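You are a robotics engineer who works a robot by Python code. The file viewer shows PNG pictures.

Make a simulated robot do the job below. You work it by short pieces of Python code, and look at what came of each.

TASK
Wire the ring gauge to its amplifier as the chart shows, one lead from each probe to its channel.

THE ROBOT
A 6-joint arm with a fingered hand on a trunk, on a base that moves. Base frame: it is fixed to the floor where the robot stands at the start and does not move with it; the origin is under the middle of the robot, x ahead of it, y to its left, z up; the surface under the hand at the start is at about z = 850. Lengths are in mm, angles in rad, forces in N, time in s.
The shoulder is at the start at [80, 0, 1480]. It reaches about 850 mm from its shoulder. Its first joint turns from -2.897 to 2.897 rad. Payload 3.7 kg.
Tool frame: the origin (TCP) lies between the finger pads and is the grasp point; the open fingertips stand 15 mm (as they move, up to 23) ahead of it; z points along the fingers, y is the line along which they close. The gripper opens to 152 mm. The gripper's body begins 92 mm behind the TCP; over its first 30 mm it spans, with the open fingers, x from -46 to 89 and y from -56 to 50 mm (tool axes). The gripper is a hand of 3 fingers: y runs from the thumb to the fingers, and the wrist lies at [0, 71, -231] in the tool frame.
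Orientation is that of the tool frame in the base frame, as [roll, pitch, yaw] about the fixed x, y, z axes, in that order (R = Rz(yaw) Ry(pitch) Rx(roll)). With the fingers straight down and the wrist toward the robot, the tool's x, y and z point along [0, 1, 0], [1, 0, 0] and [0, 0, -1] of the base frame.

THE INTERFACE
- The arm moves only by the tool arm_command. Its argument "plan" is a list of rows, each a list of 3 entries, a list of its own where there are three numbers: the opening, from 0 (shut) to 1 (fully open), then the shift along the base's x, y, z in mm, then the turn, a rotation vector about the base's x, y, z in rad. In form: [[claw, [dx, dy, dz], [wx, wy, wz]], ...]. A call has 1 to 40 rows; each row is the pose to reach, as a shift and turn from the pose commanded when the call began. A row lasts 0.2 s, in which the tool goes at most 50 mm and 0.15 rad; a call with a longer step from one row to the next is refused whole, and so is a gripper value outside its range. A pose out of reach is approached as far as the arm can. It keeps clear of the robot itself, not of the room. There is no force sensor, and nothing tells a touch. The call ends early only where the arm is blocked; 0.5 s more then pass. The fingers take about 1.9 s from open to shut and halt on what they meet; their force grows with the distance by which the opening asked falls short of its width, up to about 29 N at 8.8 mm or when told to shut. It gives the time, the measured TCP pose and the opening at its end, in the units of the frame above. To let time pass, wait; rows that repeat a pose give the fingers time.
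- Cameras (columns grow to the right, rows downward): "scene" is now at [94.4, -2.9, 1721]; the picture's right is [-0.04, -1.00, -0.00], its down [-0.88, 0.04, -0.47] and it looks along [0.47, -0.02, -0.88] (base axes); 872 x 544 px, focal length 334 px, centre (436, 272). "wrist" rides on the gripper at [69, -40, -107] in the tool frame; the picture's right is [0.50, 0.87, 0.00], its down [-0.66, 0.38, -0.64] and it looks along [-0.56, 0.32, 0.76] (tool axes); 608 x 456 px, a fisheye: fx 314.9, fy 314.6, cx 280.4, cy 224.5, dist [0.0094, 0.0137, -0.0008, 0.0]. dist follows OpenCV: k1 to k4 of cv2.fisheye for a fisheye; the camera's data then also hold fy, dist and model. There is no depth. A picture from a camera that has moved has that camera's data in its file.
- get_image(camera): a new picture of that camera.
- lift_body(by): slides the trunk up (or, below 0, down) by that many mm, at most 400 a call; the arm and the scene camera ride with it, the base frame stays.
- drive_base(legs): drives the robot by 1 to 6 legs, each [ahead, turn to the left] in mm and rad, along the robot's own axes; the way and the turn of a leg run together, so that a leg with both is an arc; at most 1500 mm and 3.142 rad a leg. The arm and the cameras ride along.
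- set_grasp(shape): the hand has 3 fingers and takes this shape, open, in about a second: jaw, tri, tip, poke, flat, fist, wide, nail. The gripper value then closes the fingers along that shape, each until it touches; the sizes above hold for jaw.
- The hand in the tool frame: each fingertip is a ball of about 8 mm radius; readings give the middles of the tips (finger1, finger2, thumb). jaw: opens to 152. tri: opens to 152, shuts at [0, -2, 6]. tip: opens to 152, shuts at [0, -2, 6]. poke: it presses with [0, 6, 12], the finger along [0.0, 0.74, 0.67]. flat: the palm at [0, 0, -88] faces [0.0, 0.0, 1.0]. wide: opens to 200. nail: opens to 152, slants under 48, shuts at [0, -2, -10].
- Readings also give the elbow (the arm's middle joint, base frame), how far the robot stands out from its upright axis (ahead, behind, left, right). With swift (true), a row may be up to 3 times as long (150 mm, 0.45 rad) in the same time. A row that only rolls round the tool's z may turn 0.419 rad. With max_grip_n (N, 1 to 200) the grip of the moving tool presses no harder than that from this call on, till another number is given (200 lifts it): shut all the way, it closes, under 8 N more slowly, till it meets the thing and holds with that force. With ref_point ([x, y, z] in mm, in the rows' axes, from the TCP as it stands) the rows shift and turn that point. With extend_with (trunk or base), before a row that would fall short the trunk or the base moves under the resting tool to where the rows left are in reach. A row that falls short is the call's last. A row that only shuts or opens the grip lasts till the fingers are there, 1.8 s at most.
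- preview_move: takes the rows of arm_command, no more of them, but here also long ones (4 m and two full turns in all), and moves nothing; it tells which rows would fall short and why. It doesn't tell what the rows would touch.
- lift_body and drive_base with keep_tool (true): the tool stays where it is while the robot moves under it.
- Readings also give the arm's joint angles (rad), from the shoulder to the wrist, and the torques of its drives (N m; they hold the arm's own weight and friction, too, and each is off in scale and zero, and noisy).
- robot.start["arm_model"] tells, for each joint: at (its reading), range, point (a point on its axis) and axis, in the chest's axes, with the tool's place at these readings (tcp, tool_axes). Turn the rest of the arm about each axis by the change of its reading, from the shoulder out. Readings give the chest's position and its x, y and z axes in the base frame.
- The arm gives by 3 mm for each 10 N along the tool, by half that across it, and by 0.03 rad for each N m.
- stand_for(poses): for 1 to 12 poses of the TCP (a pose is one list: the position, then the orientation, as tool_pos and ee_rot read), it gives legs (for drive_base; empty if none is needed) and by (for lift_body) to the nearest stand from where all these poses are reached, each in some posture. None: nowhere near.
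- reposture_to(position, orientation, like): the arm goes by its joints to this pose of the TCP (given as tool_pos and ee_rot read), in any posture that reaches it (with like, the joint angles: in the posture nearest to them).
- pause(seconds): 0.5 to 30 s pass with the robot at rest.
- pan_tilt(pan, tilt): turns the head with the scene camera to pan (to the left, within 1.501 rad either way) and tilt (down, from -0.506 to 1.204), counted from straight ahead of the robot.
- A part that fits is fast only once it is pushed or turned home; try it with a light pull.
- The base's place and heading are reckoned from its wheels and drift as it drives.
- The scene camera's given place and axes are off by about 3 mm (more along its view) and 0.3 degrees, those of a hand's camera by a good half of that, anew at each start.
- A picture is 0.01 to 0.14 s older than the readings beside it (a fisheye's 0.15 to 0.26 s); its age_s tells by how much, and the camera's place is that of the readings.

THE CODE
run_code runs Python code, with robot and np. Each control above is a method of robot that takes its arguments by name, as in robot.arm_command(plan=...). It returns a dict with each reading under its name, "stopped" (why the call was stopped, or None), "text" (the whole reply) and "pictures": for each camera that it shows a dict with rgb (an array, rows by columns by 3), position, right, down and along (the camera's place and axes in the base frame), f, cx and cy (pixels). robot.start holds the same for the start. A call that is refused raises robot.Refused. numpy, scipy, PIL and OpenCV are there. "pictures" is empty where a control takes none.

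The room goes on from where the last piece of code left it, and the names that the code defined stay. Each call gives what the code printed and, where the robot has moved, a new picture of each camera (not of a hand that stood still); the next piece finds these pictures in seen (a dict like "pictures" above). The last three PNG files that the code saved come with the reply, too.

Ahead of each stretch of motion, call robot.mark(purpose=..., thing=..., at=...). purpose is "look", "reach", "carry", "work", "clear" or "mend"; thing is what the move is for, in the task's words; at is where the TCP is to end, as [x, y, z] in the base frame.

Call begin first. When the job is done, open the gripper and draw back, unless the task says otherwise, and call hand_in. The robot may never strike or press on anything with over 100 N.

Request:
begin()

```text
The code runs in /workdir/runs/start0.
clock: 0.0
tool_pos: [448.8, -399.8, 1135.9]
ee_rot: [-3.141, -0.001, 1.572]
finger_gap: 151.8
shape: jaw
fingertips: [[72.9, 42.1, 6.4], [-72.8, 41.6, 6.5], [-0.5, -83.8, 6.5]]
joint angles: [0.737, 1.365, 0.0, 0.04, -0.478, -1.923, -0.784]
joint torques: [0.5, 21.26, -0.7, 4.71, -0.55, -0.26, 0.05]
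elbow: [333.3, -228.8, 1443.0]
trunk travel left (down, up): [-840.0, 0.0]
robot x, y, heading: [-1.5, -0.7, -0.003]
stands out: [582.0, 268.0, 304.0, 484.0]
chest position: [-0.6, -0.9, 1480.3]
chest axes: [[1.0, 0.0, 0.0001], [0.0, 1.0, 0.0001], [-0.0001, -0.0001, 1.0]]
head pan, tilt: [-0.042, 1.079]
at 0 s; pictures: scene, wrist
```

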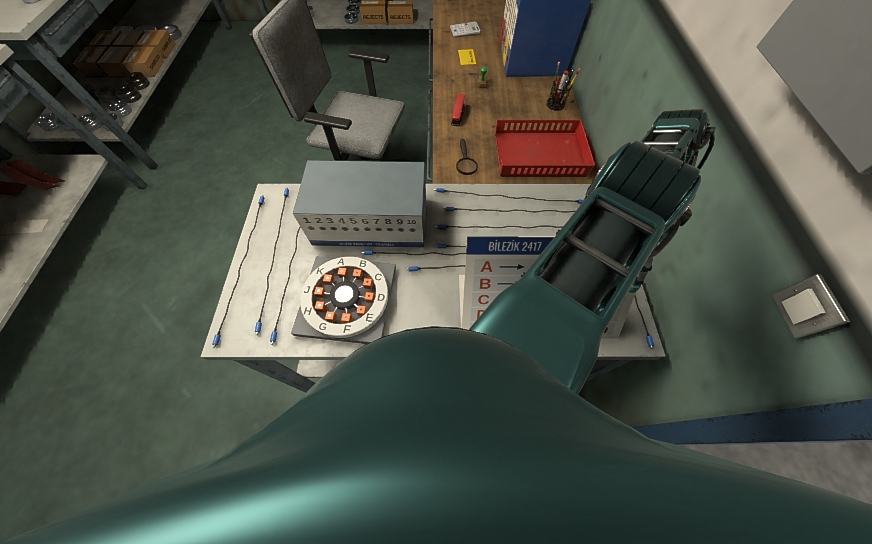

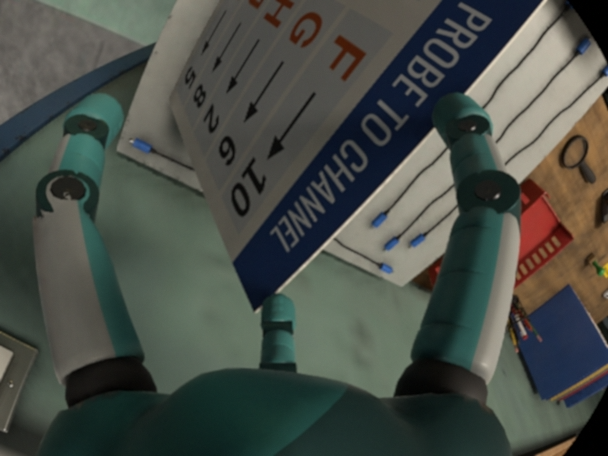

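```python
import numpy as np, cv2, json
from PIL import Image
s=robot.start
for k,v in s.items():
    if k!='pictures': print(k, v)
for c,p in s['pictures'].items():
    print(c,{k:(v if k!='rgb' else v.shape) for k,v in p.items()})
im=s['pictures']['scene']['rgb']
Image.fromarray(im[140:380,180:500]).resize((1280,960),Image.LANCZOS).save('a.png')
Image.fromarray(im[140:380,400:720]).resize((1280,960),Image.LANCZOS).save('b.png')
print([m for m in dir(robot) if not m.startswith('_')])
```

```text
stopped None
text clock: 0.0
tool_pos: [448.8, -399.8, 1135.9]
ee_rot: [-3.141, -0.001, 1.572]
finger_gap: 151.8
shape: jaw
fingertips: [[72.9, 42.1, 6.4], [-72.8, 41.6, 6.5], [-0.5, -83.8, 6.5]]
joint angles: [0.737, 1.365, 0.0, 0.04, -0.478, -1.923, -0.784]
joint torques: [0.5, 21.26, -0.7, 4.71, -0.55, -0.26, 0.05]
elbow: [333.3, -228.8, 1443.0]
trunk travel left (down, up): [-840.0, 0.0]
robot x, y, heading: [-1.5, -0.7, -0.003]
stands out: [582.0, 268.0, 304.0, 484.0]
chest position: [-0.6, -0.9, 1480.3]
chest axes: [[1.0, 0.0, 0.0001], [0.0, 1.0, 0.0001], [-0.0001, -0.0001, 1.0]]
head pan, tilt: [-0.042, 1.079]
clock 0.0
tool_pos [448.8, -399.8, 1135.9]
ee_rot [-3.141, -0.001, 1.572]
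finger_gap 151.8
shape jaw
fingertips [[72.9, 42.1, 6.4], [-72.8, 41.6, 6.5], [-0.5, -83.8, 6.5]]
joint angles [0.737, 1.365, 0.0, 0.04, -0.478, -1.923, -0.784]
joint torques [0.5, 21.26, -0.7, 4.71, -0.55, -0.26, 0.05]
elbow [333.3, -228.8, 1443.0]
trunk travel left (down, up) [-840.0, 0.0]
robot x, y, heading [-1.5, -0.7, -0.003]
stands out [582.0, 268.0, 304.0, 484.0]
chest position [-0.6, -0.9, 1480.3]
chest axes [[1.0, 0.0, 0.0001], [0.0, 1.0, 0.0001], [-0.0001, -0.0001, 1.0]]
head pan, tilt [-0.042, 1.079]
arm_model {'at': [0.7367, 1.36537, 0.0, 0.03997, -0.47787, -1.92248, -0.78365], 'range': [[-2.86234, 2.86234], [-1.15192, 2.16421], [0.0, 0.0], [0.03491, 2.56563], [-2.86234, 2.86234], [-2.00713, 0.95993], [-3.00197, 3.00197]], 'point': [[80.1, 0.2, 98.3], [80.1, 0.2, 0.1], [154.3, -67.2, -20.8], [332.8, -229.1, -35.3], [389.7, -280.7, -83.6], [519.7, -398.7, -112.9], [474.7, -398.6, -166.5]], 'axis': [[-0.0001, -0.0001, -1.0], [-0.6719, -0.7407, 0.0001], [0.0, 0.0, 0.0], [-0.6719, -0.7407, 0.0001], [0.7305, -0.6627, -0.1647], [-0.5404, -0.7085, 0.4538], [-0.6436, 0.0007, -0.7654]], 'slides': [False, False, False, False, False, False, False], 'tcp': [448.8, -398.5, -343.4], 'tool_axes': [[0.0003, 1.0, 0.0007], [1.0, -0.0003, -0.001], [-0.001, 0.0007, -1.0]]}
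scene {'position': array([  94.4,   -2.9, 1721. ]), 'right': array([-4.170e-02, -9.991e-01, -1.000e-04]), 'down': array([-0.8804,  0.0368, -0.4727]), 'along': array([ 0.4723, -0.0196, -0.8812]), 'f': 333.5, 'cx': 436.0, 'cy': 272.0, 'age_s': 0.047, 'rgb': (544, 872, 3)}
wrist {'position': array([ 408.9, -328.9, 1244.2]), 'right': array([ 0.8659,  0.5004, -0.0009]), 'down': array([ 0.3837, -0.6628,  0.6431]), 'along': array([ 0.3211, -0.5572, -0.7658]), 'f': 314.9, 'cx': 280.4, 'cy': 224.5, 'fy': 314.6, 'dist': array([ 0.0094,  0.0137, -0.0008,  0.    ]), 'model': 'fisheye', 'age_s': 0.172, 'rgb': (456, 608, 3)}
['Refused', 'start']
at 0 s; pictures: a.png, b.png
```

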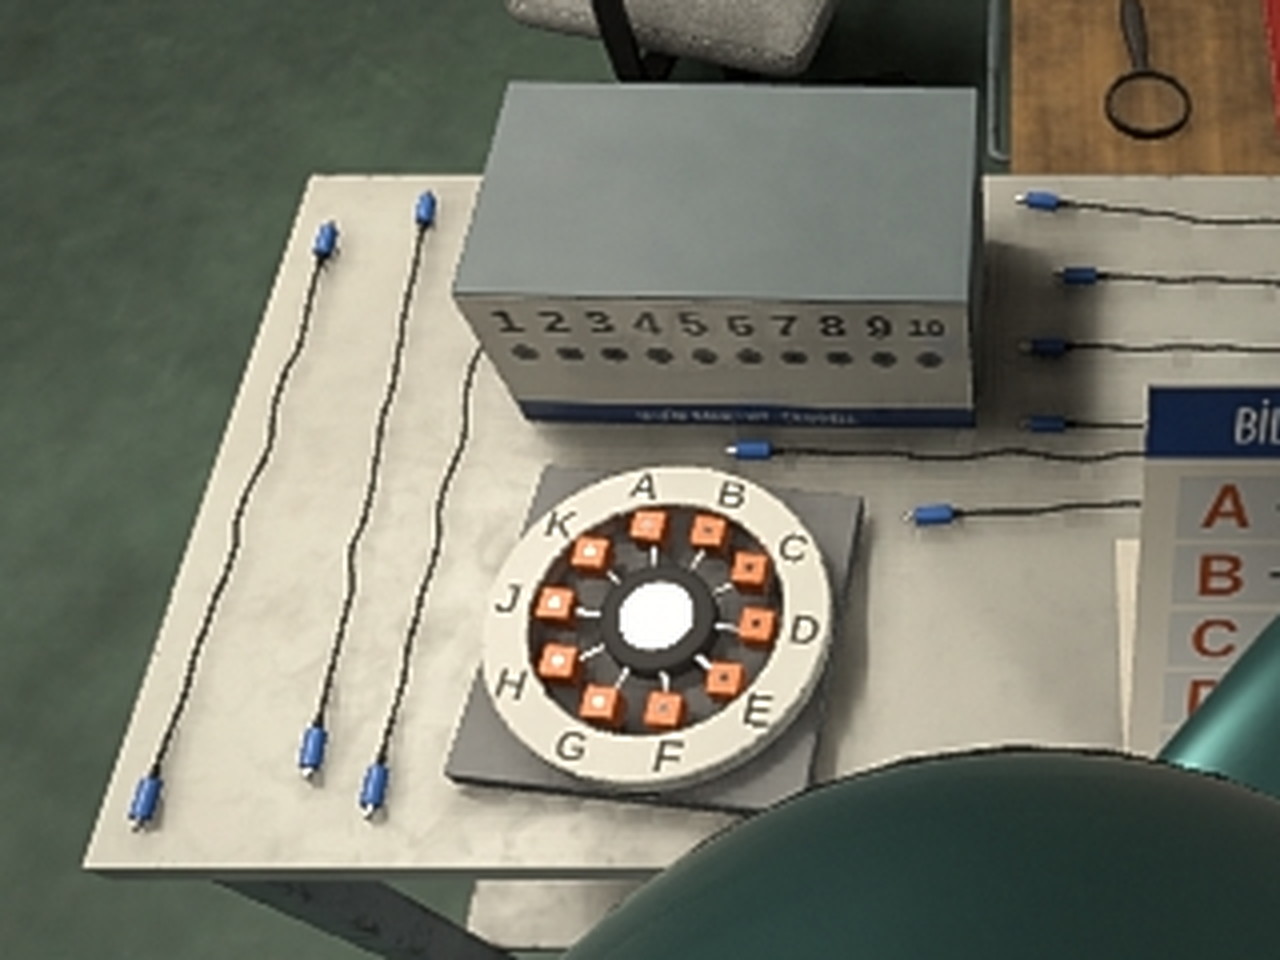

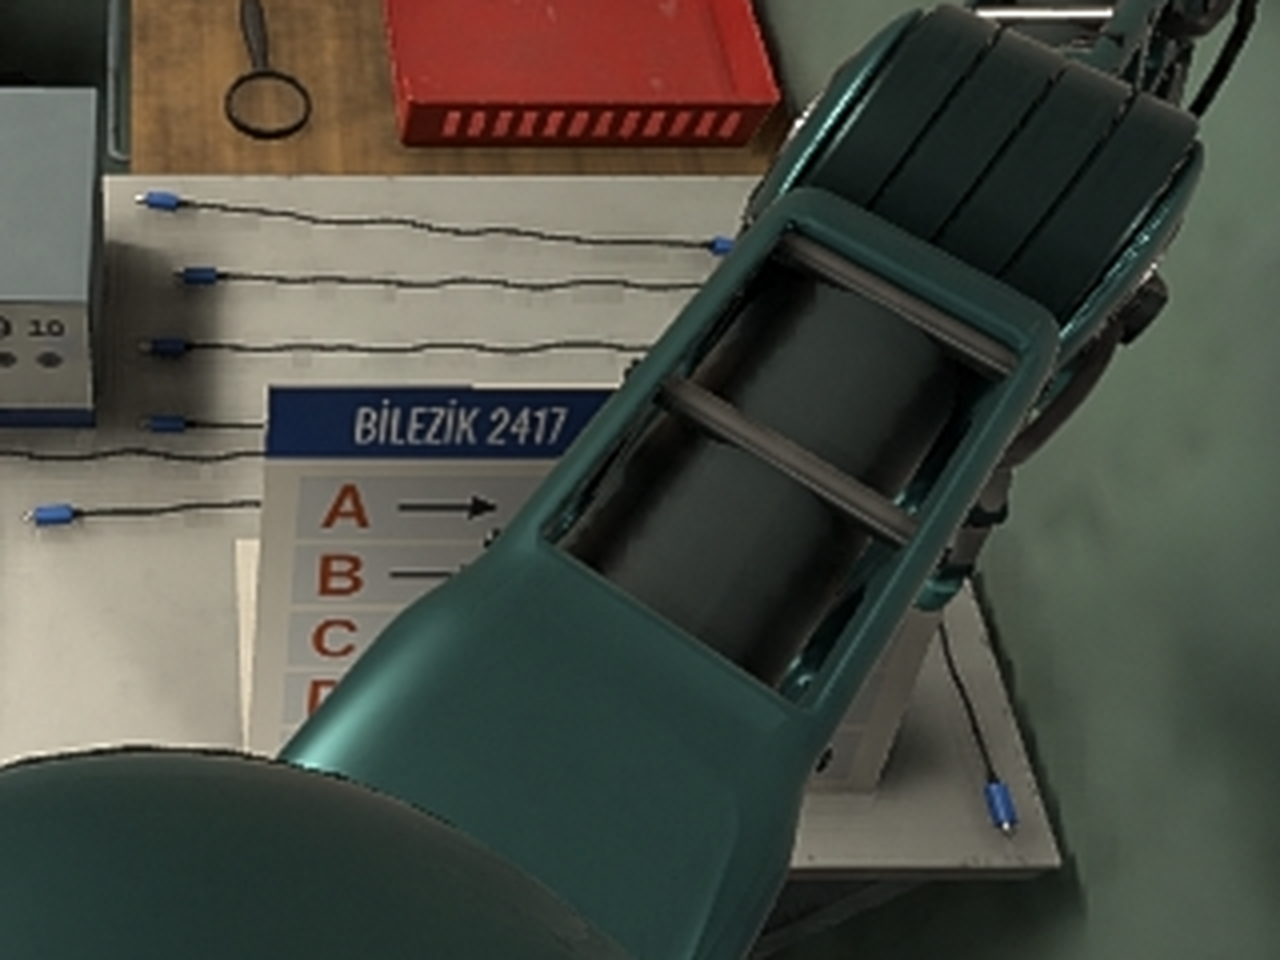

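```python
lib = r'''
import numpy as np, cv2
from PIL import Image, ImageDraw
from scipy.spatial.transform import Rotation as Rot
np.set_printoptions(precision=2, suppress=True, linewidth=150)
def camR(p):
    return np.stack([p['right'],p['down'],p['along']],1)
def ray(p,u,v):
    if p.get('model')=='fisheye':
        x=(u-p['cx'])/p['f']; y=(v-p['cy'])/p['fy']; td=np.hypot(x,y); t=td; k=p['dist']
        for _ in range(10):
            t=td/(1+k[0]*t**2+k[1]*t**4+k[2]*t**6+k[3]*t**8)
        d=np.array([x/td*np.sin(t),y/td*np.sin(t),np.cos(t)]) if td>1e-9 else np.array([0,0,1.])
    else:
        d=np.array([(u-p['cx'])/p['f'],(v-p['cy'])/p['f'],1.]); d/=np.linalg.norm(d)
    return camR(p)@d
def proj(p,P):
    P=np.asarray(P,float); one=P.ndim==1; P=np.atleast_2d(P)
    c=(P-np.asarray(p['position']))@camR(p)
    if p.get('model')=='fisheye':
        r=np.hypot(c[:,0],c[:,1])+1e-12; t=np.arctan2(r,c[:,2]); k=p['dist']
        td=t*(1+k[0]*t**2+k[1]*t**4+k[2]*t**6+k[3]*t**8)
        o=np.stack([p['cx']+p['f']*td*c[:,0]/r,p['cy']+p['fy']*td*c[:,1]/r],1)
    else:
        o=np.stack([p['cx']+p['f']*c[:,0]/c[:,2],p['cy']+p['f']*c[:,1]/c[:,2]],1)
    return o[0] if one else o
def onz(p,u,v,z):
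    d=ray(p,u,v); o=np.asarray(p['position']); return o+d*(z-o[2])/d[2]
def onplane(p,u,v,P0,n):
    d=ray(p,u,v); o=np.asarray(p['position']); return o+d*np.dot(np.asarray(P0)-o,n)/np.dot(d,n)
def tri(obs):
    A=np.zeros((3,3)); b=np.zeros(3)
    for p,u,v in obs:
        d=ray(p,u,v); M=np.eye(3)-np.outer(d,d); A+=M; b+=M@np.asarray(p['position'])
    X=np.linalg.solve(A,b)
    return X,[np.round(proj(p,X)-[u,v],1) for p,u,v in obs]
def crop(p,u0,v0,u1,v1,name,s=None,grid=0,pts=None,gain=1.0):
    im=p['rgb'] if isinstance(p,dict) else p
    u0,v0,u1,v1=[int(a) for a in (u0,v0,u1,v1)]
    if s is None: s=max(1,int(min(1280/(u1-u0),1000/(v1-v0))))
    I=Image.fromarray(np.clip(im.astype(float)*gain,0,255).astype(np.uint8)).crop((u0,v0,u1,v1)).resize(((u1-u0)*s,(v1-v0)*s),Image.BICUBIC)
    D=ImageDraw.Draw(I)
    if grid:
        for u in range((u0//grid+1)*grid,u1,grid):
            x=(u-u0+.5)*s; D.line([x,0,x,8],fill=(255,255,0)); D.text((x+2,8),str(u),fill=(255,255,0))
            for v in range((v0//grid+1)*grid,v1,grid):
                y=(v-v0+.5)*s; D.point([(x,y),(x+1,y),(x-1,y),(x,y+1),(x,y-1)],fill=(255,255,0))
        for v in range((v0//grid+1)*grid,v1,grid):
            y=(v-v0+.5)*s; D.line([0,y,8,y],fill=(255,255,0)); D.text((10,y-5),str(v),fill=(255,255,0))
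    if pts is not None:
        for q in pts:
            x=(q[0]-u0+.5)*s; y=(q[1]-v0+.5)*s
            D.line([x-4,y,x+4,y],fill=(0,255,0)); D.line([x,y-4,x,y+4],fill=(0,255,0))
    if name: I.save(name)
    return I
def rectify(p,O,ax,ay,w,h,res,name=None,gain=1.0):
    # picture of the plane O + a*ax + b*ay ; res mm/px
    a,b=np.meshgrid(np.arange(int(w/res))*res,np.arange(int(h/res))*res)
    P=np.asarray(O,float)+a.reshape(-1,1)*np.asarray(ax,float)+b.reshape(-1,1)*np.asarray(ay,float)
    uv=proj(p,P).reshape(a.shape+(2,)).astype(np.float32)
    o=cv2.remap(p['rgb'],uv[...,0],uv[...,1],cv2.INTER_CUBIC)
    o=np.clip(o.astype(float)*gain,0,255).astype(np.uint8)
    if name: Image.fromarray(o).save(name)
    return o
def RofE(e): return Rot.from_euler('xyz',e).as_matrix()
def EofR(R): return Rot.from_matrix(R).as_euler('xyz')
def rv(v): return Rot.from_rotvec(np.asarray(v,float)).as_matrix()
def logR(R): return Rot.from_matrix(R).as_rotvec()
'''
open('lib.py','w').write(lib); exec(lib)
S0=s['pictures']['scene']; W0=s['pictures']['wrist']
def A(x,y): return (180+x/4-0.5,140+y/4-0.5)
def B(x,y): return (400+x/4-0.5,140+y/4-0.5)
for n,q in dict(tFL=A(83,868),tBL=A(311,176),tFR=B(1060,866),ampFL=A(527,422),ampFR=A(975,426),gFL=A(447,782),chartFR=B(880,792)).items():
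    print(n,onz(S0,*q,850))
for n,q in dict(L1n=A(145,798),L1f=A(325,240),L2n=A(313,748),L2f=A(426,208),L3n=A(375,785),L4=A(1042,201),L4r=B(722,245),L5=A(1081,275),L6=A(1047,347),L7=A(1047,424),L8=A(752,450),L9=A(933,515),L10=B(1000,805)).items():
    print(n,onz(S0,*q,856))
for z in (950,980,1000,1020):
    print(z,[onz(S0,*A(*q),z) for q in [(455,293),(968,301),(976,88),(510,83)]])
crop(S0,290,200,430,345,'a.png',grid=10)
rectify(W0,[800,-100,856],[0,-1,0],[-1,0,0],600,600,0.6,'b.png',1.4);
```

```text
tFL [336.94 602.76 850.  ]
tBL [933.79 580.45 850.  ]
tFR [ 287.68 -607.93  850.  ]
ampFL [672.22 359.96 850.  ]
ampFR [654.06  13.32 850.  ]
gFL [385.27 374.95 850.  ]
chartFR [ 341.59 -505.51  850.  ]
L1n [380.61 571.01 856.  ]
L1f [856.29 549.86 856.  ]
L2n [410.94 466.8  856.  ]
L2f [887.8  471.73 856.  ]
L3n [383.2  420.03 856.  ]
L4 [873.77 -48.9  856.  ]
L4r [ 806.56 -511.6   856.  ]
L5 [793.18 -77.09 856.  ]
L6 [722.12 -45.68 856.  ]
L7 [649.71 -42.12 856.  ]
L8 [635.68 183.12 856.  ]
L9 [573.48  46.12 856.  ]
L10 [ 327.83 -578.81  856.  ]
950 [array([719.73, 385.43, 950.  ]), array([696.94,  13.99, 950.  ]), array([909.02,   3.12, 950.  ]), array([930.12, 375.29, 950.  ])]
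980 [array([695.4 , 370.32, 980.  ]), array([673.5 ,  13.33, 980.  ]), array([877.32,   2.88, 980.  ]), array([897.6 , 360.57, 980.  ])]
1000 [array([ 679.18,  360.24, 1000.  ]), array([ 657.87,   12.89, 1000.  ]), array([ 856.19,    2.73, 1000.  ]), array([ 875.92,  350.76, 1000.  ])]
1020 [array([ 662.96,  350.17, 1020.  ]), array([ 642.24,   12.45, 1020.  ]), array([ 835.06,    2.57, 1020.  ]), array([ 854.24,  340.95, 1020.  ])]
at 0 s; pictures: a.png, b.png
```

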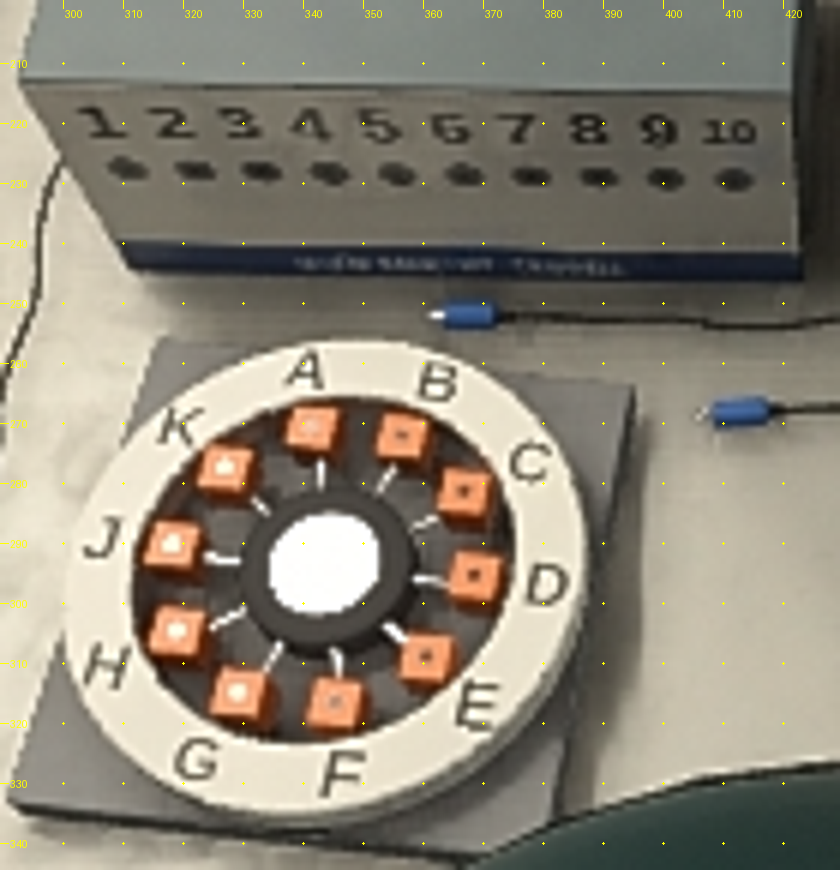

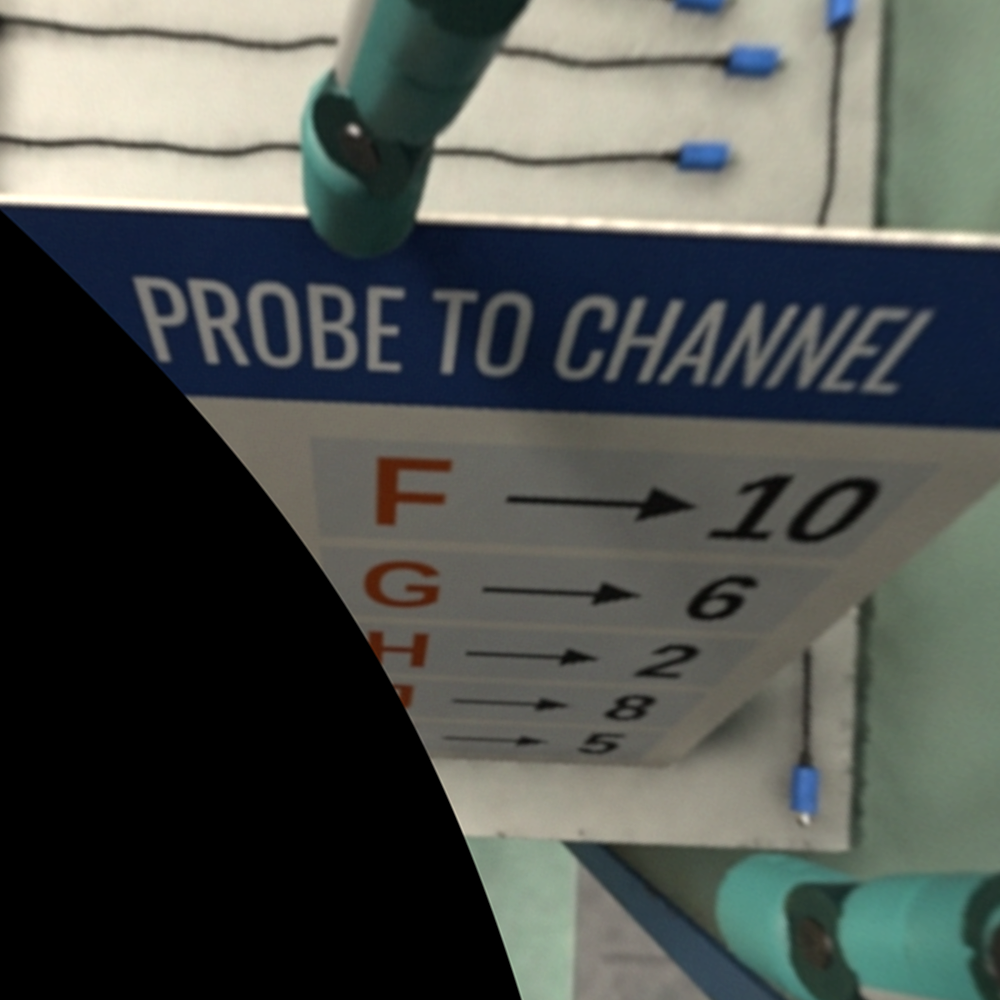

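```python
import time
lib2=r'''
AM=robot.start['arm_model']
JI=[0,1,3,4,5,6]
Q0=np.array(AM['at'])[JI]; QR=np.array(AM['range'])[JI]; JP=np.array(AM['point'])[JI]; JA=np.array(AM['axis'])[JI]
JA=JA/np.linalg.norm(JA,axis=1)[:,None]
T0=np.array(AM['tcp']); R0=np.array(AM['tool_axes']).T
u_,_,v_=np.linalg.svd(R0); R0=u_@v_
def axR(a,t):
    K=np.array([[0,-a[2],a[1]],[a[2],0,-a[0]],[-a[1],a[0],0]]); return np.eye(3)+np.sin(t)*K+(1-np.cos(t))*K@K
def fk(q):
    R=np.eye(3); t=np.zeros(3); P=[]; A=[]
    for i in range(6):
        P.append(R@JP[i]+t); A.append(R@JA[i])
        Ri=axR(JA[i],q[i]-Q0[i]); t=t+R@(JP[i]-Ri@JP[i]); R=R@Ri
    return R@T0+t, R@R0, np.array(P), np.array(A)
def ik1(p,R,q,it=60,lim=True):
    q=np.array(q,float)
    for _ in range(it):
        t,Rc,P,A=fk(q); e=np.r_[p-t,200*logR(R@Rc.T)]
        if np.linalg.norm(e)<0.05: break
        J=np.r_[np.cross(A,t-P).T,200*A.T]
        dq=J.T@np.linalg.solve(J@J.T+25*np.eye(6),e); m=np.abs(dq).max()
        if m>0.4: dq*=0.4/m
        q=q+dq
        if lim: q=np.clip(q,QR[:,0],QR[:,1])
    t,Rc,P,A=fk(q)
    return q,np.linalg.norm(np.r_[p-t,200*logR(R@Rc.T)])
'''
open('lib2.py','w').write(lib2); exec(lib2)
for q in ([0,0,0,0,0,0],[0,np.pi/2,0,0,0,0],[0,np.pi/2,1,0,0,0],[0,np.pi/2,0,0,-1,0]):
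    t,R,P,Ax=fk(np.array(q,float)); print(q,t,'\n',R.T,'\n',P,'\n',Ax)
for P in ([874,-49,856],[793,-77,856],[722,-46,856],[381,571,856],[860,550,856]):
    for e in ([-3.141,0,1.572],[-3.141,0,-1.572]):
        try: print(P,e,robot.stand_for(poses=[P+e])['text'])
        except Exception as ex: print(ex)
crop(S0,190,330,370,410,'a.png',grid=10,gain=1.5)
crop(S0,540,310,720,450,'b.png',grid=10,gain=1.5);
```

```text
[0, 0, 0, 0, 0, 0] [ 173.98    0.13 -824.95] 
 [[-0.    1.    0.  ]
 [ 0.77  0.    0.64]
 [ 0.64  0.   -0.77]] 
 [[  80.1     0.2    98.3 ]
 [  80.09    0.2     0.1 ]
 [ 115.01    0.13 -341.18]
 [  80.01    0.15 -424.89]
 [  79.99    0.08 -602.89]
 [  79.98    0.15 -672.87]] 
 [[-0. -0. -1.]
 [-0. -1.  0.]
 [-0. -1.  0.]
 [-0. -0. -1.]
 [ 0. -1.  0.]
 [-0. -0. -1.]]
[0, 1.5707963267948966, 0, 0, 0, 0] [905.14   0.16  93.99] 
 [[-0.    1.   -0.  ]
 [-0.64  0.    0.77]
 [ 0.77  0.    0.64]] 
 [[ 80.1    0.2   98.3 ]
 [ 80.09   0.2    0.1 ]
 [421.37   0.15  35.02]
 [505.08   0.16   0.02]
 [683.08   0.1   -0.  ]
 [753.06   0.17  -0.01]] 
 [[-0. -0. -1.]
 [-0. -1.  0.]
 [-0. -1.  0.]
 [ 1. -0. -0.]
 [-0. -1.  0.]
 [ 1. -0. -0.]]
[0, 1.5707963267948966, 1, 0, 0, 0] [633.13   0.19 473.96] 
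 [[ 0.    1.   -0.  ]
 [-0.99  0.   -0.13]
 [-0.13  0.    0.99]] 
 [[ 80.1    0.2   98.3 ]
 [ 80.09   0.2    0.1 ]
 [421.37   0.15  35.02]
 [496.05   0.16  86.55]
 [592.24   0.11 236.32]
 [630.06   0.19 295.2 ]] 
 [[-0.   -0.   -1.  ]
 [-0.   -1.    0.  ]
 [-0.   -1.    0.  ]
 [ 0.54  0.    0.84]
 [-0.   -1.    0.  ]
 [ 0.54  0.    0.84]]
[0, 1.5707963267948966, 0, 0, -1, 0] [ 882.15    0.11 -136.08] 
 [[ 0.    1.   -0.  ]
 [ 0.3   0.    0.95]
 [ 0.95 -0.   -0.3 ]] 
 [[ 80.1    0.2   98.3 ]
 [ 80.09   0.2    0.1 ]
 [421.37   0.15  35.02]
 [505.08   0.16   0.02]
 [683.08   0.1   -0.  ]
 [720.88   0.16 -58.9 ]] 
 [[-0.   -0.   -1.  ]
 [-0.   -1.    0.  ]
 [-0.   -1.    0.  ]
 [ 1.   -0.   -0.  ]
 [-0.   -1.    0.  ]
 [ 0.54 -0.   -0.84]]
[874, -49, 856] [-3.141, 0, 1.572] legs: [[0.0, 0.244], [1236.9, 0.0], [0.0, -0.506]]
by: -300.0
[874, -49, 856] [-3.141, 0, -1.572] legs: None
by: None
[793, -77, 856] [-3.141, 0, 1.572] legs: None
by: None
[793, -77, 856] [-3.141, 0, -1.572] legs: None
by: None
[722, -46, 856] [-3.141, 0, 1.572] legs: None
by: None
[722, -46, 856] [-3.141, 0, -1.572] legs: [[0.0, 0.785], [106.1, 0.0], [0.0, -0.785]]
by: -400.0
[381, 571, 856] [-3.141, 0, 1.572] legs: None
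by: None
[381, 571, 856] [-3.141, 0, -1.572] legs: [[0.0, 1.25], [237.2, 0.0], [0.0, -1.25]]
by: -100.0
[860, 550, 856] [-3.141, 0, 1.572] legs: [[0.0, 0.876], [1171.5, 0.0], [0.0, -0.876]]
by: -100.0
[860, 550, 856] [-3.141, 0, -1.572] legs: [[0.0, 1.107], [1006.2, 0.0], [0.0, -1.107]]
by: -200.0
at 0 s; pictures: scene, wrist, a.png, b.png
```

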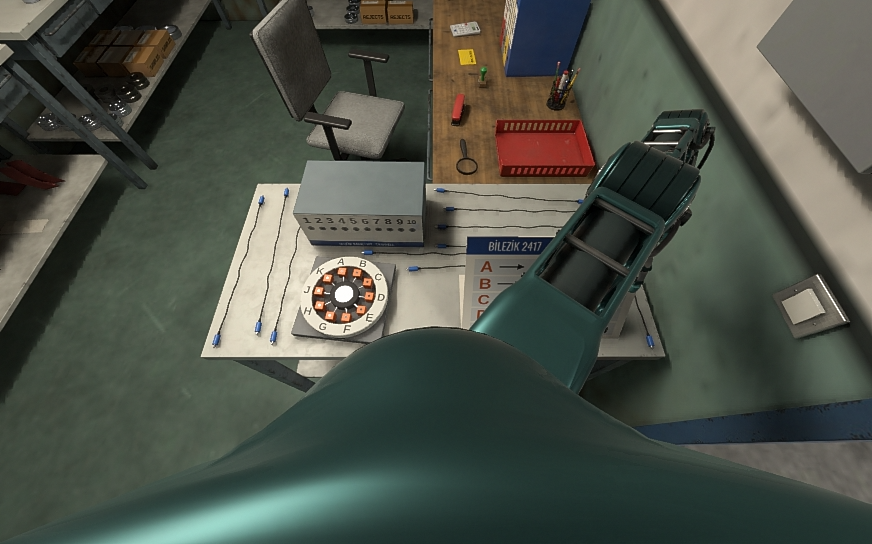

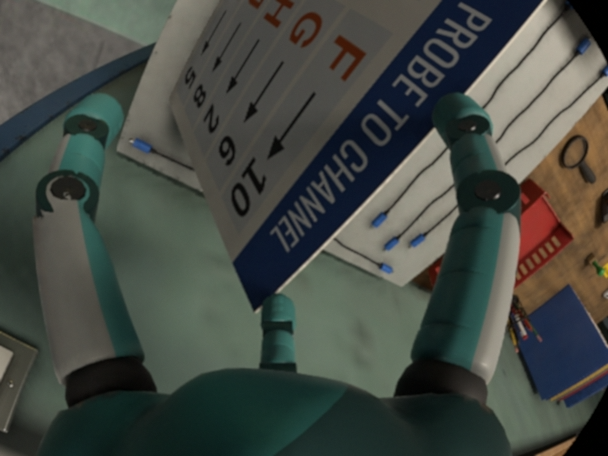

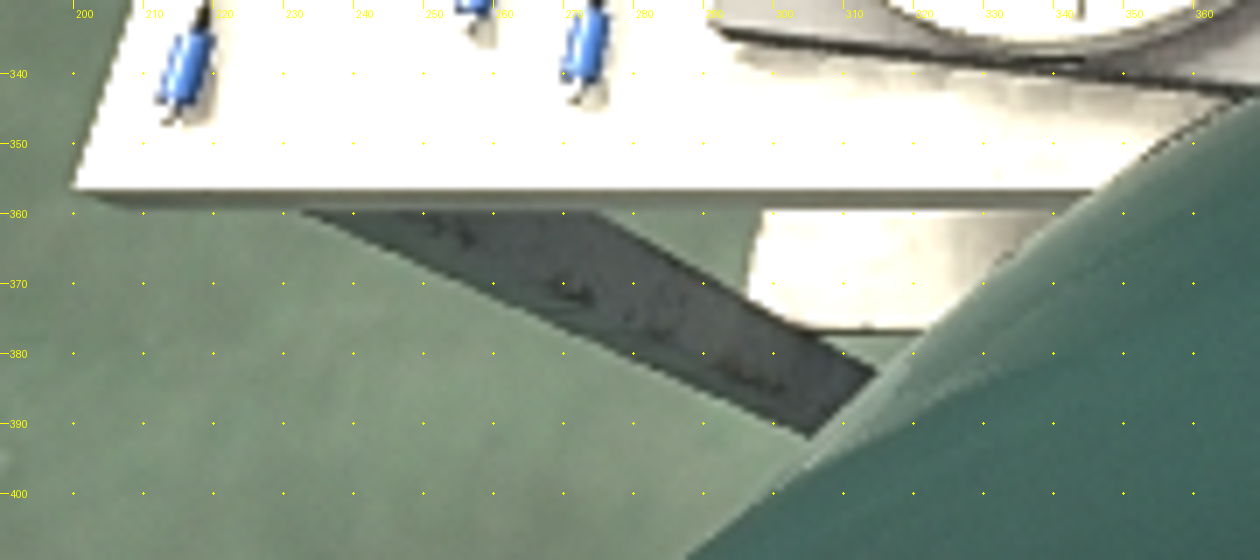

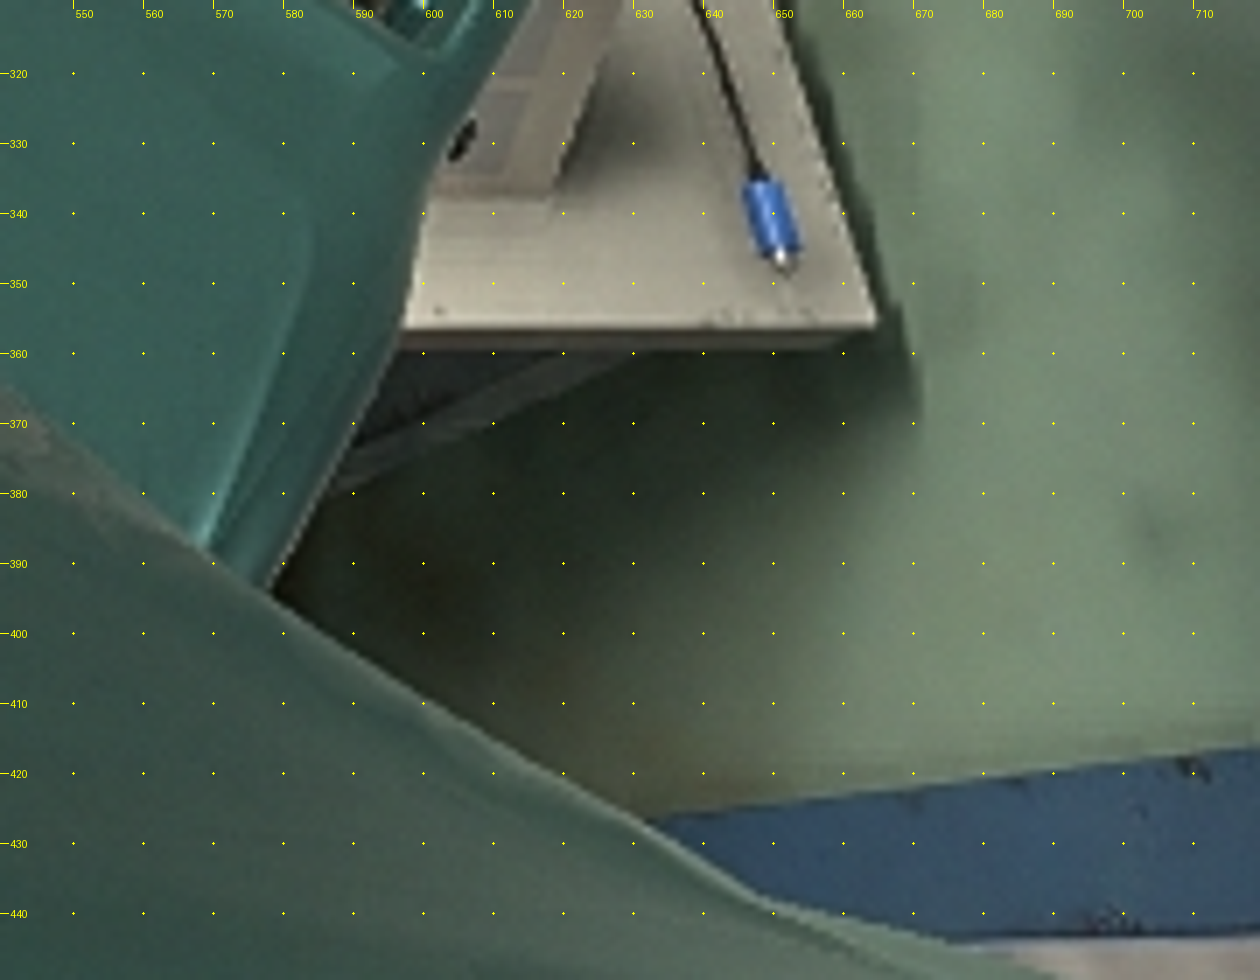

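```python
for q in [(305,392),(314.5,383),(301,389)]: print('foot',onz(S0,*q,0))
for z in (100,150,200,250,300): print(z,onz(S0,303,376,z),onz(S0,296.5,371,z),onz(S0,299,360,z))
def legs2pose(legs):
    x=y=h=0
    for d,t in legs:
        if abs(t)<1e-6: x+=d*np.cos(h); y+=d*np.sin(h)
        else:
            x+=d/t*(np.sin(h+t)-np.sin(h)); y+=-d/t*(np.cos(h+t)-np.cos(h)); h+=t
    return np.array([x,y,h])
def Rtool(az,tilt,roll):
    # tool z leans by tilt from straight down toward azimuth az; roll 0: thumb on the side toward az (on top)
    f=np.array([np.cos(az),np.sin(az),0]); z=f*np.sin(tilt)+np.array([0,0,-np.cos(tilt)]); up=f*np.cos(tilt)+np.array([0,0,np.sin(tilt)])
    y=-up; x=np.cross(y,z); return np.stack([x,y,z],1)@rv([0,0,roll])
for x in (850,880,910,940,970,1000,1030):
    R=Rtool(0,0.9,0)
    r=robot.stand_for(poses=[[x,-20,900]+list(map(float,EofR(R)))])
    print(x,r['by'],None if r['legs'] is None else legs2pose(r['legs']))
# chart top: triangulate edge from both cameras
for z in (1040,1060,1080,1100,1120):
    print(z,onz(S0,467,236.5,z),onz(S0,550,236.5,z),'|',onz(W0,255,311,z),onz(W0,540,5,z))
```

```text
foot [375.81 629.17   0.  ]
foot [416.67 588.12   0.  ]
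foot [390.79 650.89   0.  ]
100 [432.26 612.23 100.  ] [456.84 646.53 100.  ] [508.75 642.57 100.  ]
150 [421.84 593.26 150.  ] [445.66 626.49 150.  ] [495.97 622.66 150.  ]
200 [411.42 574.28 200.  ] [434.48 606.46 200.  ] [483.19 602.75 200.  ]
250 [401.   555.31 250.  ] [423.3  586.43 250.  ] [470.41 582.84 250.  ]
300 [390.58 536.34 300.  ] [412.12 566.4  300.  ] [457.63 562.93 300.  ]
850 -400.0 [ 75.05 -74.99   0.  ]
880 -400.0 [ 75.05 -74.99   0.  ]
910 -500.0 [ 75.05 -74.99   0.  ]
940 -400.0 [75.  0.  0.]
970 None None
1000 None None
1030 None None
1040 [ 555.13  -98.29 1040.  ] [ 546.61 -302.08 1040.  ] | [ 533.97 -603.66 1040.  ] [ 551.64 -211.01 1040.  ]
1060 [ 541.6   -95.49 1060.  ] [ 533.33 -293.29 1060.  ] | [ 521.72 -576.75 1060.  ] [ 537.66 -222.56 1060.  ]
1080 [ 528.07  -92.69 1080.  ] [ 520.05 -284.5  1080.  ] | [ 509.47 -549.84 1080.  ] [ 523.68 -234.11 1080.  ]
1100 [ 514.54  -89.89 1100.  ] [ 506.77 -275.72 1100.  ] | [ 497.22 -522.93 1100.  ] [ 509.7  -245.65 1100.  ]
1120 [ 501.01  -87.09 1120.  ] [ 493.49 -266.93 1120.  ] | [ 484.97 -496.02 1120.  ] [ 495.72 -257.2  1120.  ]
at 0 s; pictures: scene, wrist
```

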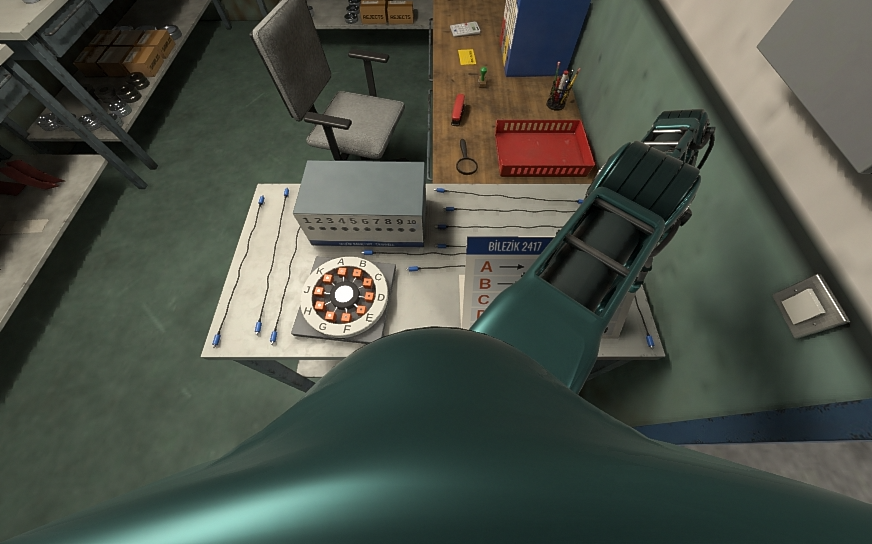

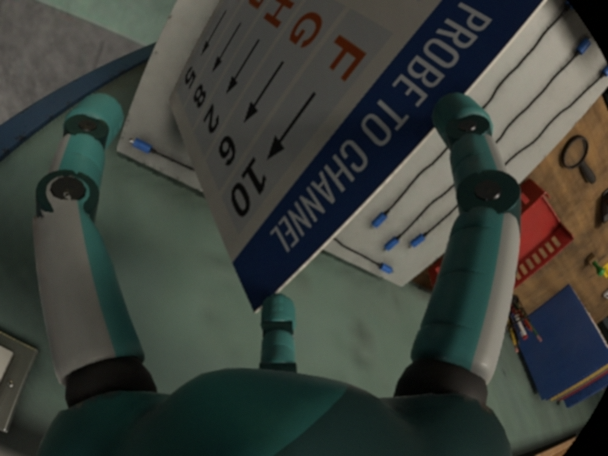

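```python
lib3=r'''
def Rz(a): return rv([0,0,a])
# finger on top: 'f1' (30 deg), 'th' (-90 deg), 'f2' (150 deg)
FANG={'f1':np.radians(30),'th':np.radians(-90),'f2':np.radians(150)}
def Rgrasp(az,tilt,top,roll=0.0):
    f=np.array([np.cos(az),np.sin(az),0]); z=f*np.sin(tilt)+np.array([0,0,-np.cos(tilt)]); up=f*np.cos(tilt)+np.array([0,0,np.sin(tilt)])
    R=np.stack([up,np.cross(z,up),z],1)@Rz(-(FANG[top] if isinstance(top,str) else top))
    return rv(f*roll)@R
def hand_spheres(r=22):
    S=[]
    for a in FANG.values():
        e=np.array([np.cos(a),np.sin(a),0]); rk=42+0.45*(r+5)
        pts=[(r,6,8),((r+rk)/2+2,-14,9),(rk,-35,12),((rk+42)/2,-63,13),(42,-92,14)]
        for rr,z,rad in pts: S.append(np.r_[e*rr+[0,0,z],rad])
    S+= [[0,0,-115,50],[0,8,-145,48],[69,-40,-107,24],[60,-35,-130,24]]
    return np.array(S,float)
def arm_spheres(q,chest,h=0.0,r=22):
    t,R,P,A=fk(q); Rb=Rz(h); S=[]
    for a,b,rad,n in ((P[1],P[2],58,7),(P[2],P[4],48,7),(P[4],P[5],45,3)):
        for s in np.linspace(0,1,n): S.append(np.r_[a+(b-a)*s,rad])
    H=hand_spheres(r); H[:,:3]=H[:,:3]@R.T+t
    S=np.r_[np.array(S),H]; S[:,:3]=S[:,:3]@Rb.T+chest
    return S
def box_d(P,c,Rb,half):
    d=np.abs((P-c)@Rb)-half; return np.linalg.norm(np.maximum(d,0),axis=1)+np.minimum(d.max(1),0)
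TY=-0.041
OBS={'amp':(np.array([766,182,927.]),Rz(-0.055),np.array([100,175,78.])),
     'chart':(np.array([428,-298,976.]),Rz(TY)@rv([0,np.arctan2(156,252),0]),np.array([4,212,149.])),
     'gauge':(np.array([485,240,868.]),Rz(-0.17),np.array([108,112,22.])),
     'wall':(np.array([500,-730,1000.]),Rz(TY),np.array([2000,100,2000.])),
     'table':(np.array([612,-15,835.]),Rz(TY),np.array([300,606,15.]))}
def clear(q,chest,h=0.0,r=22,skip_tips=True):
    S=arm_spheres(q,chest,h,r); o={}
    for k,(c,Rb,hf) in OBS.items():
        d=box_d(S[:,:3],c,Rb,hf)-S[:,3]
        if skip_tips and k in('table','gauge'): d[[17,22,27,18,23,28]]=999
        o[k]=(round(float(d.min())),int(d.argmin()))
    return o
SEEDS=[np.array([0,a,e,b,c,d]) for a,e in((1.2,0.6),) for b in(0,1.5,-1.5,2.7,-2.7) for c in(-1.2,0.6) for d in(-2,0,2)]
def ik_all(p,R,chest,h=0.0):
    Rb=Rz(h); pl=Rb.T@(np.asarray(p,float)-chest); Rl=Rb.T@R; out=[]
    w=pl+Rl@np.array([0,71,-231.])
    if np.linalg.norm(w-JP[1])>606: return out
    for s in SEEDS:
        s=s.copy(); s[0]=-np.arctan2(w[1],w[0]-80)
        q,e=ik1(pl,Rl,s,40)
        if e<1 and not any(np.abs(q-o).max()<0.05 for o in out): out.append(q)
    return out
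'''
open('lib3.py','w').write(lib3); exec(lib3)
d=np.radians
def test(name,p,R,bases=((75,0),(80,110),(85,220)),zs=(1150,1250,1350)):
    print(name)
    for b in bases:
        for z in zs:
            ch=np.array([b[0],b[1],z],float)
            for q in ik_all(p,R,ch):
                c=clear(q,ch); k=min(c,key=lambda k:c[k][0])
                print('   ',b,z,q,k,c[k])
test('L9 K f1',[573,46,862],Rgrasp(d(90),d(45),'f1'))
test('amp5 f1',[635,205,945],Rgrasp(0,d(45),'f1'))
test('amp5 th',[635,205,945],Rgrasp(0,d(45),'th'))
```

```text
L9 K f1
amp5 f1
    (75, 0) 1250 [-0.4   0.44  2.01  0.42 -1.84  1.44] amp (4, 17)
    (75, 0) 1350 [-0.4   0.28  1.82  0.4  -1.52  1.3 ] amp (4, 17)
    (80, 110) 1250 [-0.1   0.37  2.14  0.61 -1.98  1.3 ] amp (4, 17)
    (80, 110) 1350 [-0.1   0.19  1.95  0.55 -1.67  1.1 ] amp (4, 17)
    (85, 220) 1350 [ 0.23  0.2   1.94  0.69 -1.83  0.87] amp (4, 17)
amp5 th
    (75, 0) 1150 [-0.65  0.42  2.18 -0.7  -1.23 -2.8 ] table (-32, 6)
    (75, 0) 1250 [-0.65  0.22  2.01 -0.83 -0.96 -2.52] amp (4, 22)
    (75, 0) 1350 [-0.65  0.12  1.74 -1.09 -0.75 -2.12] amp (4, 22)
    (75, 0) 1350 [-0.65  0.12  1.74  2.05  0.75  1.02] amp (4, 22)
    (80, 110) 1150 [-0.35  0.31  2.4  -0.37 -1.25 -2.99] table (-28, 6)
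    (80, 110) 1250 [-0.35  0.07  2.22 -0.46 -0.87 -2.8 ] amp (4, 22)
    (80, 110) 1250 [-0.35  0.07  2.22  2.68  0.87  0.34] amp (4, 22)
    (80, 110) 1350 [-0.35 -0.05  1.94 -0.73 -0.54 -2.46] amp (4, 22)
    (80, 110) 1350 [-0.35 -0.05  1.94  2.42  0.54  0.68] amp (4, 22)
    (85, 220) 1350 [ 0.06 -0.11  2.01  0.15 -0.42  3.  ] amp (4, 22)
at 0 s; pictures: none, as the robot has not moved
```

```python
# analytic-ish IK: position of wrist by q1,q2,q4, then spherical wrist
_t,_Rz0,_P,_A=fk(np.zeros(6))
WOFF=_Rz0.T@(_P[4]-_t); print('wrist in tool',WOFF)
lib4=r'''
_t0,_Rz0,_P0,_A0=fk(np.zeros(6)); WOFF=_Rz0.T@(_P0[4]-_t0)
_u=_P0[2]-_P0[1]; _f=_P0[4]-_P0[2]; LU=np.hypot(_u[0],_u[2]); LF=np.hypot(_f[0],_f[2]); AU=np.arctan2(_u[0],-_u[2]); AF=np.arctan2(_f[0],-_f[2])
def ika(p,R,chest,h=0.0,margin=0.0,back=False):
    Rb=Rz(h); pl=Rb.T@(np.asarray(p,float)-chest); Rl=Rb.T@R
    w=pl+Rl@WOFF-_P0[1]; D=np.linalg.norm(w); out=[]
    c=(D*D-LU*LU-LF*LF)/(2*LU*LF)
    if abs(c)>1: return out
    g=np.arccos(c); q4=g+AU-AF
    for sg in ((1,-1) if back else (1,)):
        q1=-np.arctan2(sg*w[1],sg*w[0]); ang=np.arctan2(sg*np.hypot(w[0],w[1]),-w[2])
        q2=ang-np.arctan2(LF*np.sin(g),LU+LF*np.cos(g))-AU
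        R3=axR(np.array([0,0,-1.]),q1)@axR(np.array([0,-1.,0]),q2+q4)
        M=R3.T@Rl@_Rz0.T   # = Rz(-a) Ry(-b) Rz(-c)
        b=np.arccos(np.clip(M[2,2],-1,1)); a=np.arctan2(M[1,2],M[0,2]); cc=np.arctan2(M[2,1],-M[2,0])
        for (a_,b_,c_) in ((a,b,cc),(a+np.pi,-b,cc+np.pi)):
            q=np.array([q1,q2,q4,-a_,-b_,-c_]); q=(q+np.pi)%(2*np.pi)-np.pi
            m=np.r_[margin,margin,0,margin,margin,margin]
            if np.all(q>=QR[:,0]+m) and np.all(q<=QR[:,1]-m): out.append(q)
    return out
def best(p,R,base,h=0.0,zs=range(1100,1481,20),r=22,margin=0.03):
    o=[]
    for z in zs:
        ch=np.array([base[0],base[1],z],float)
        for q in ika(p,R,ch,h,margin):
            c=clear(q,ch,h,r); k=min(c,key=lambda k:c[k][0]); o.append((z,q,k,c[k]))
    return o
def summ(o):
    if not o: return '--'
    ok=[a for a in o if a[3][0]>=0]
    b=max(o,key=lambda a:a[3][0])
    if not ok: return 'X(%s %d #%d)'%(b[2],b[3][0],b[3][1])
    return '%d-%d(%s %d)'%(ok[0][0],ok[-1][0],b[2],b[3][0])
'''
open('lib4.py','w').write(lib4); exec(lib4)
print(ika([635,205,945],Rgrasp(0,d(45),'f1'),np.array([75,0,1350.])))
bases=((75,0),(80,110),(85,220))
for name,p in (('stage',[560,20,862]),('stage2',[450,30,862]),('left',[560,480,862])):
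    for az in range(-180,180,30):
        print(name,az,[[summ(best(p,Rgrasp(d(az),d(45),top),b)) for top in('f1','th')] for b in bases])
```

```text
wrist in tool [  -0.04   70.71 -230.54]
[array([-0.4 ,  0.28,  1.82,  0.4 , -1.52,  1.3 ])]
stage -180 [['X(amp -54 #16)', '--'], ['X(amp -54 #16)', '--'], ['X(amp -54 #16)', '--']]
stage -150 [['X(amp -33 #16)', '--'], ['X(amp -33 #16)', '--'], ['X(amp -33 #16)', '--']]
stage -120 [['X(amp -11 #35)', '--'], ['X(amp -11 #35)', '--'], ['X(amp -11 #35)', '--']]
stage -90 [['1220-1480(gauge 5)', '--'], ['1220-1480(gauge 5)', '1240-1400(gauge 5)'], ['1220-1480(gauge 5)', '1240-1420(gauge 5)']]
stage -60 [['1200-1480(gauge 5)', '1220-1460(gauge 5)'], ['1200-1480(gauge 5)', '1240-1480(gauge 5)'], ['1200-1480(gauge 5)', '1220-1480(gauge 5)']]
stage -30 [['1180-1480(table 6)', '1160-1480(table 6)'], ['1200-1480(table 6)', '1140-1480(table 6)'], ['1220-1480(table 6)', '1240-1480(table 6)']]
stage 0 [['1240-1480(table 6)', '1240-1480(table 6)'], ['1300-1480(table 6)', '1120-1480(table 6)'], ['1340-1480(table 6)', '1140-1480(table 6)']]
stage 30 [['X(chart -43 #13)', 'X(chart -19 #15)'], ['X(chart -43 #13)', 'X(chart -19 #15)'], ['X(chart -43 #13)', 'X(chart -19 #15)']]
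stage 60 [['X(chart -40 #12)', 'X(chart -35 #12)'], ['X(chart -37 #12)', 'X(chart -35 #13)'], ['X(chart -33 #12)', 'X(chart -37 #12)']]
stage 90 [['X(chart -25 #10)', 'X(chart -37 #10)'], ['--', '--'], ['--', '--']]
stage 120 [['X(chart -2 #9)', '--'], ['--', '--'], ['--', '--']]
stage 150 [['--', '--'], ['X(amp -19 #15)', '--'], ['X(amp -19 #15)', '--']]
stage2 -180 [['1400-1460(table 6)', '--'], ['1360-1480(table 6)', '--'], ['1300-1460(table 6)', '--']]
stage2 -150 [['1340-1480(table 6)', '--'], ['1340-1480(table 6)', '--'], ['1240-1480(table 6)', '--']]
stage2 -120 [['1380-1480(table 6)', '--'], ['1240-1480(table 6)', '--'], ['1220-1440(table 6)', '1420-1420(table 6)']]
stage2 -90 [['1220-1360(table 6)', '--'], ['1200-1480(table 6)', '1400-1480(table 6)'], ['1180-1480(table 6)', '1220-1480(gauge 6)']]
stage2 -60 [['1200-1480(table 6)', '1120-1480(table 6)'], ['1240-1480(table 6)', '1120-1480(table 6)'], ['1220-1480(table 6)', '1160-1480(table 6)']]
stage2 -30 [['1260-1480(table 6)', '1160-1480(table 6)'], ['1260-1480(table 6)', '1220-1480(table 6)'], ['1280-1480(table 6)', '1200-1480(table 6)']]
stage2 0 [['1260-1480(table 6)', '1220-1480(table 6)'], ['1340-1480(table 6)', '1200-1480(table 6)'], ['1420-1480(table 6)', '1140-1480(table 6)']]
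stage2 30 [['1400-1480(table 6)', '1200-1480(table 6)'], ['1460-1480(table 6)', '1120-1480(table 6)'], ['1460-1480(table 6)', '1100-1480(table 6)']]
stage2 60 [['X(chart -17 #33)', 'X(chart -17 #33)'], ['X(chart -17 #33)', 'X(chart -17 #33)'], ['X(chart -17 #33)', '--']]
stage2 90 [['X(chart -34 #12)', 'X(chart -37 #13)'], ['X(chart -37 #12)', '--'], ['X(chart -39 #12)', '--']]
stage2 120 [['X(chart -7 #11)', '--'], ['1440-1460(chart 3)', '--'], ['1380-1400(chart 3)', '--']]
stage2 150 [['1420-1460(table 6)', '--'], ['1400-1440(table 6)', '--'], ['1340-1400(table 6)', '--']]
left -180 [['--', '--'], ['--', '--'], ['--', '--']]
left -150 [['--', '--'], ['--', '--'], ['--', '--']]
left -120 [['--', '--'], ['--', '--'], ['1140-1220(table 6)', '--']]
left -90 [['--', '--'], ['--', '--'], ['1100-1360(table 6)', '--']]
left -60 [['--', '--'], ['1100-1280(table 6)', '--'], ['1180-1460(table 6)', '--']]
left -30 [['1100-1280(table 6)', '--'], ['1140-1440(table 6)', '1100-1280(table 6)'], ['1180-1480(table 6)', '1140-1400(table 6)']]
left 0 [['1120-1380(table 6)', '1100-1280(table 6)'], ['1180-1480(table 6)', '1100-1400(table 6)'], ['1200-1480(table 6)', '1120-1480(table 6)']]
left 30 [['1180-1420(table 6)', '1140-1380(table 6)'], ['1200-1480(table 6)', '1160-1460(table 6)'], ['1220-1480(table 6)', '1240-1480(table 6)']]
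left 60 [['1180-1360(table 6)', '1220-1400(table 6)'], ['1240-1460(table 6)', '1220-1460(table 6)'], ['1320-1480(table 6)', '1200-1480(gauge 6)']]
left 90 [['1180-1220(table 6)', '1200-1340(table 6)'], ['1320-1360(table 6)', '1240-1400(table 6)'], ['1380-1420(table 6)', '1240-1420(table 6)']]
left 120 [['--', 'X(amp -42 #13)'], ['--', 'X(amp -42 #13)'], ['--', 'X(amp -42 #13)']]
left 150 [['--', '--'], ['--', '--'], ['--', '--']]
at 0 s; pictures: none, as the robot has not moved
```

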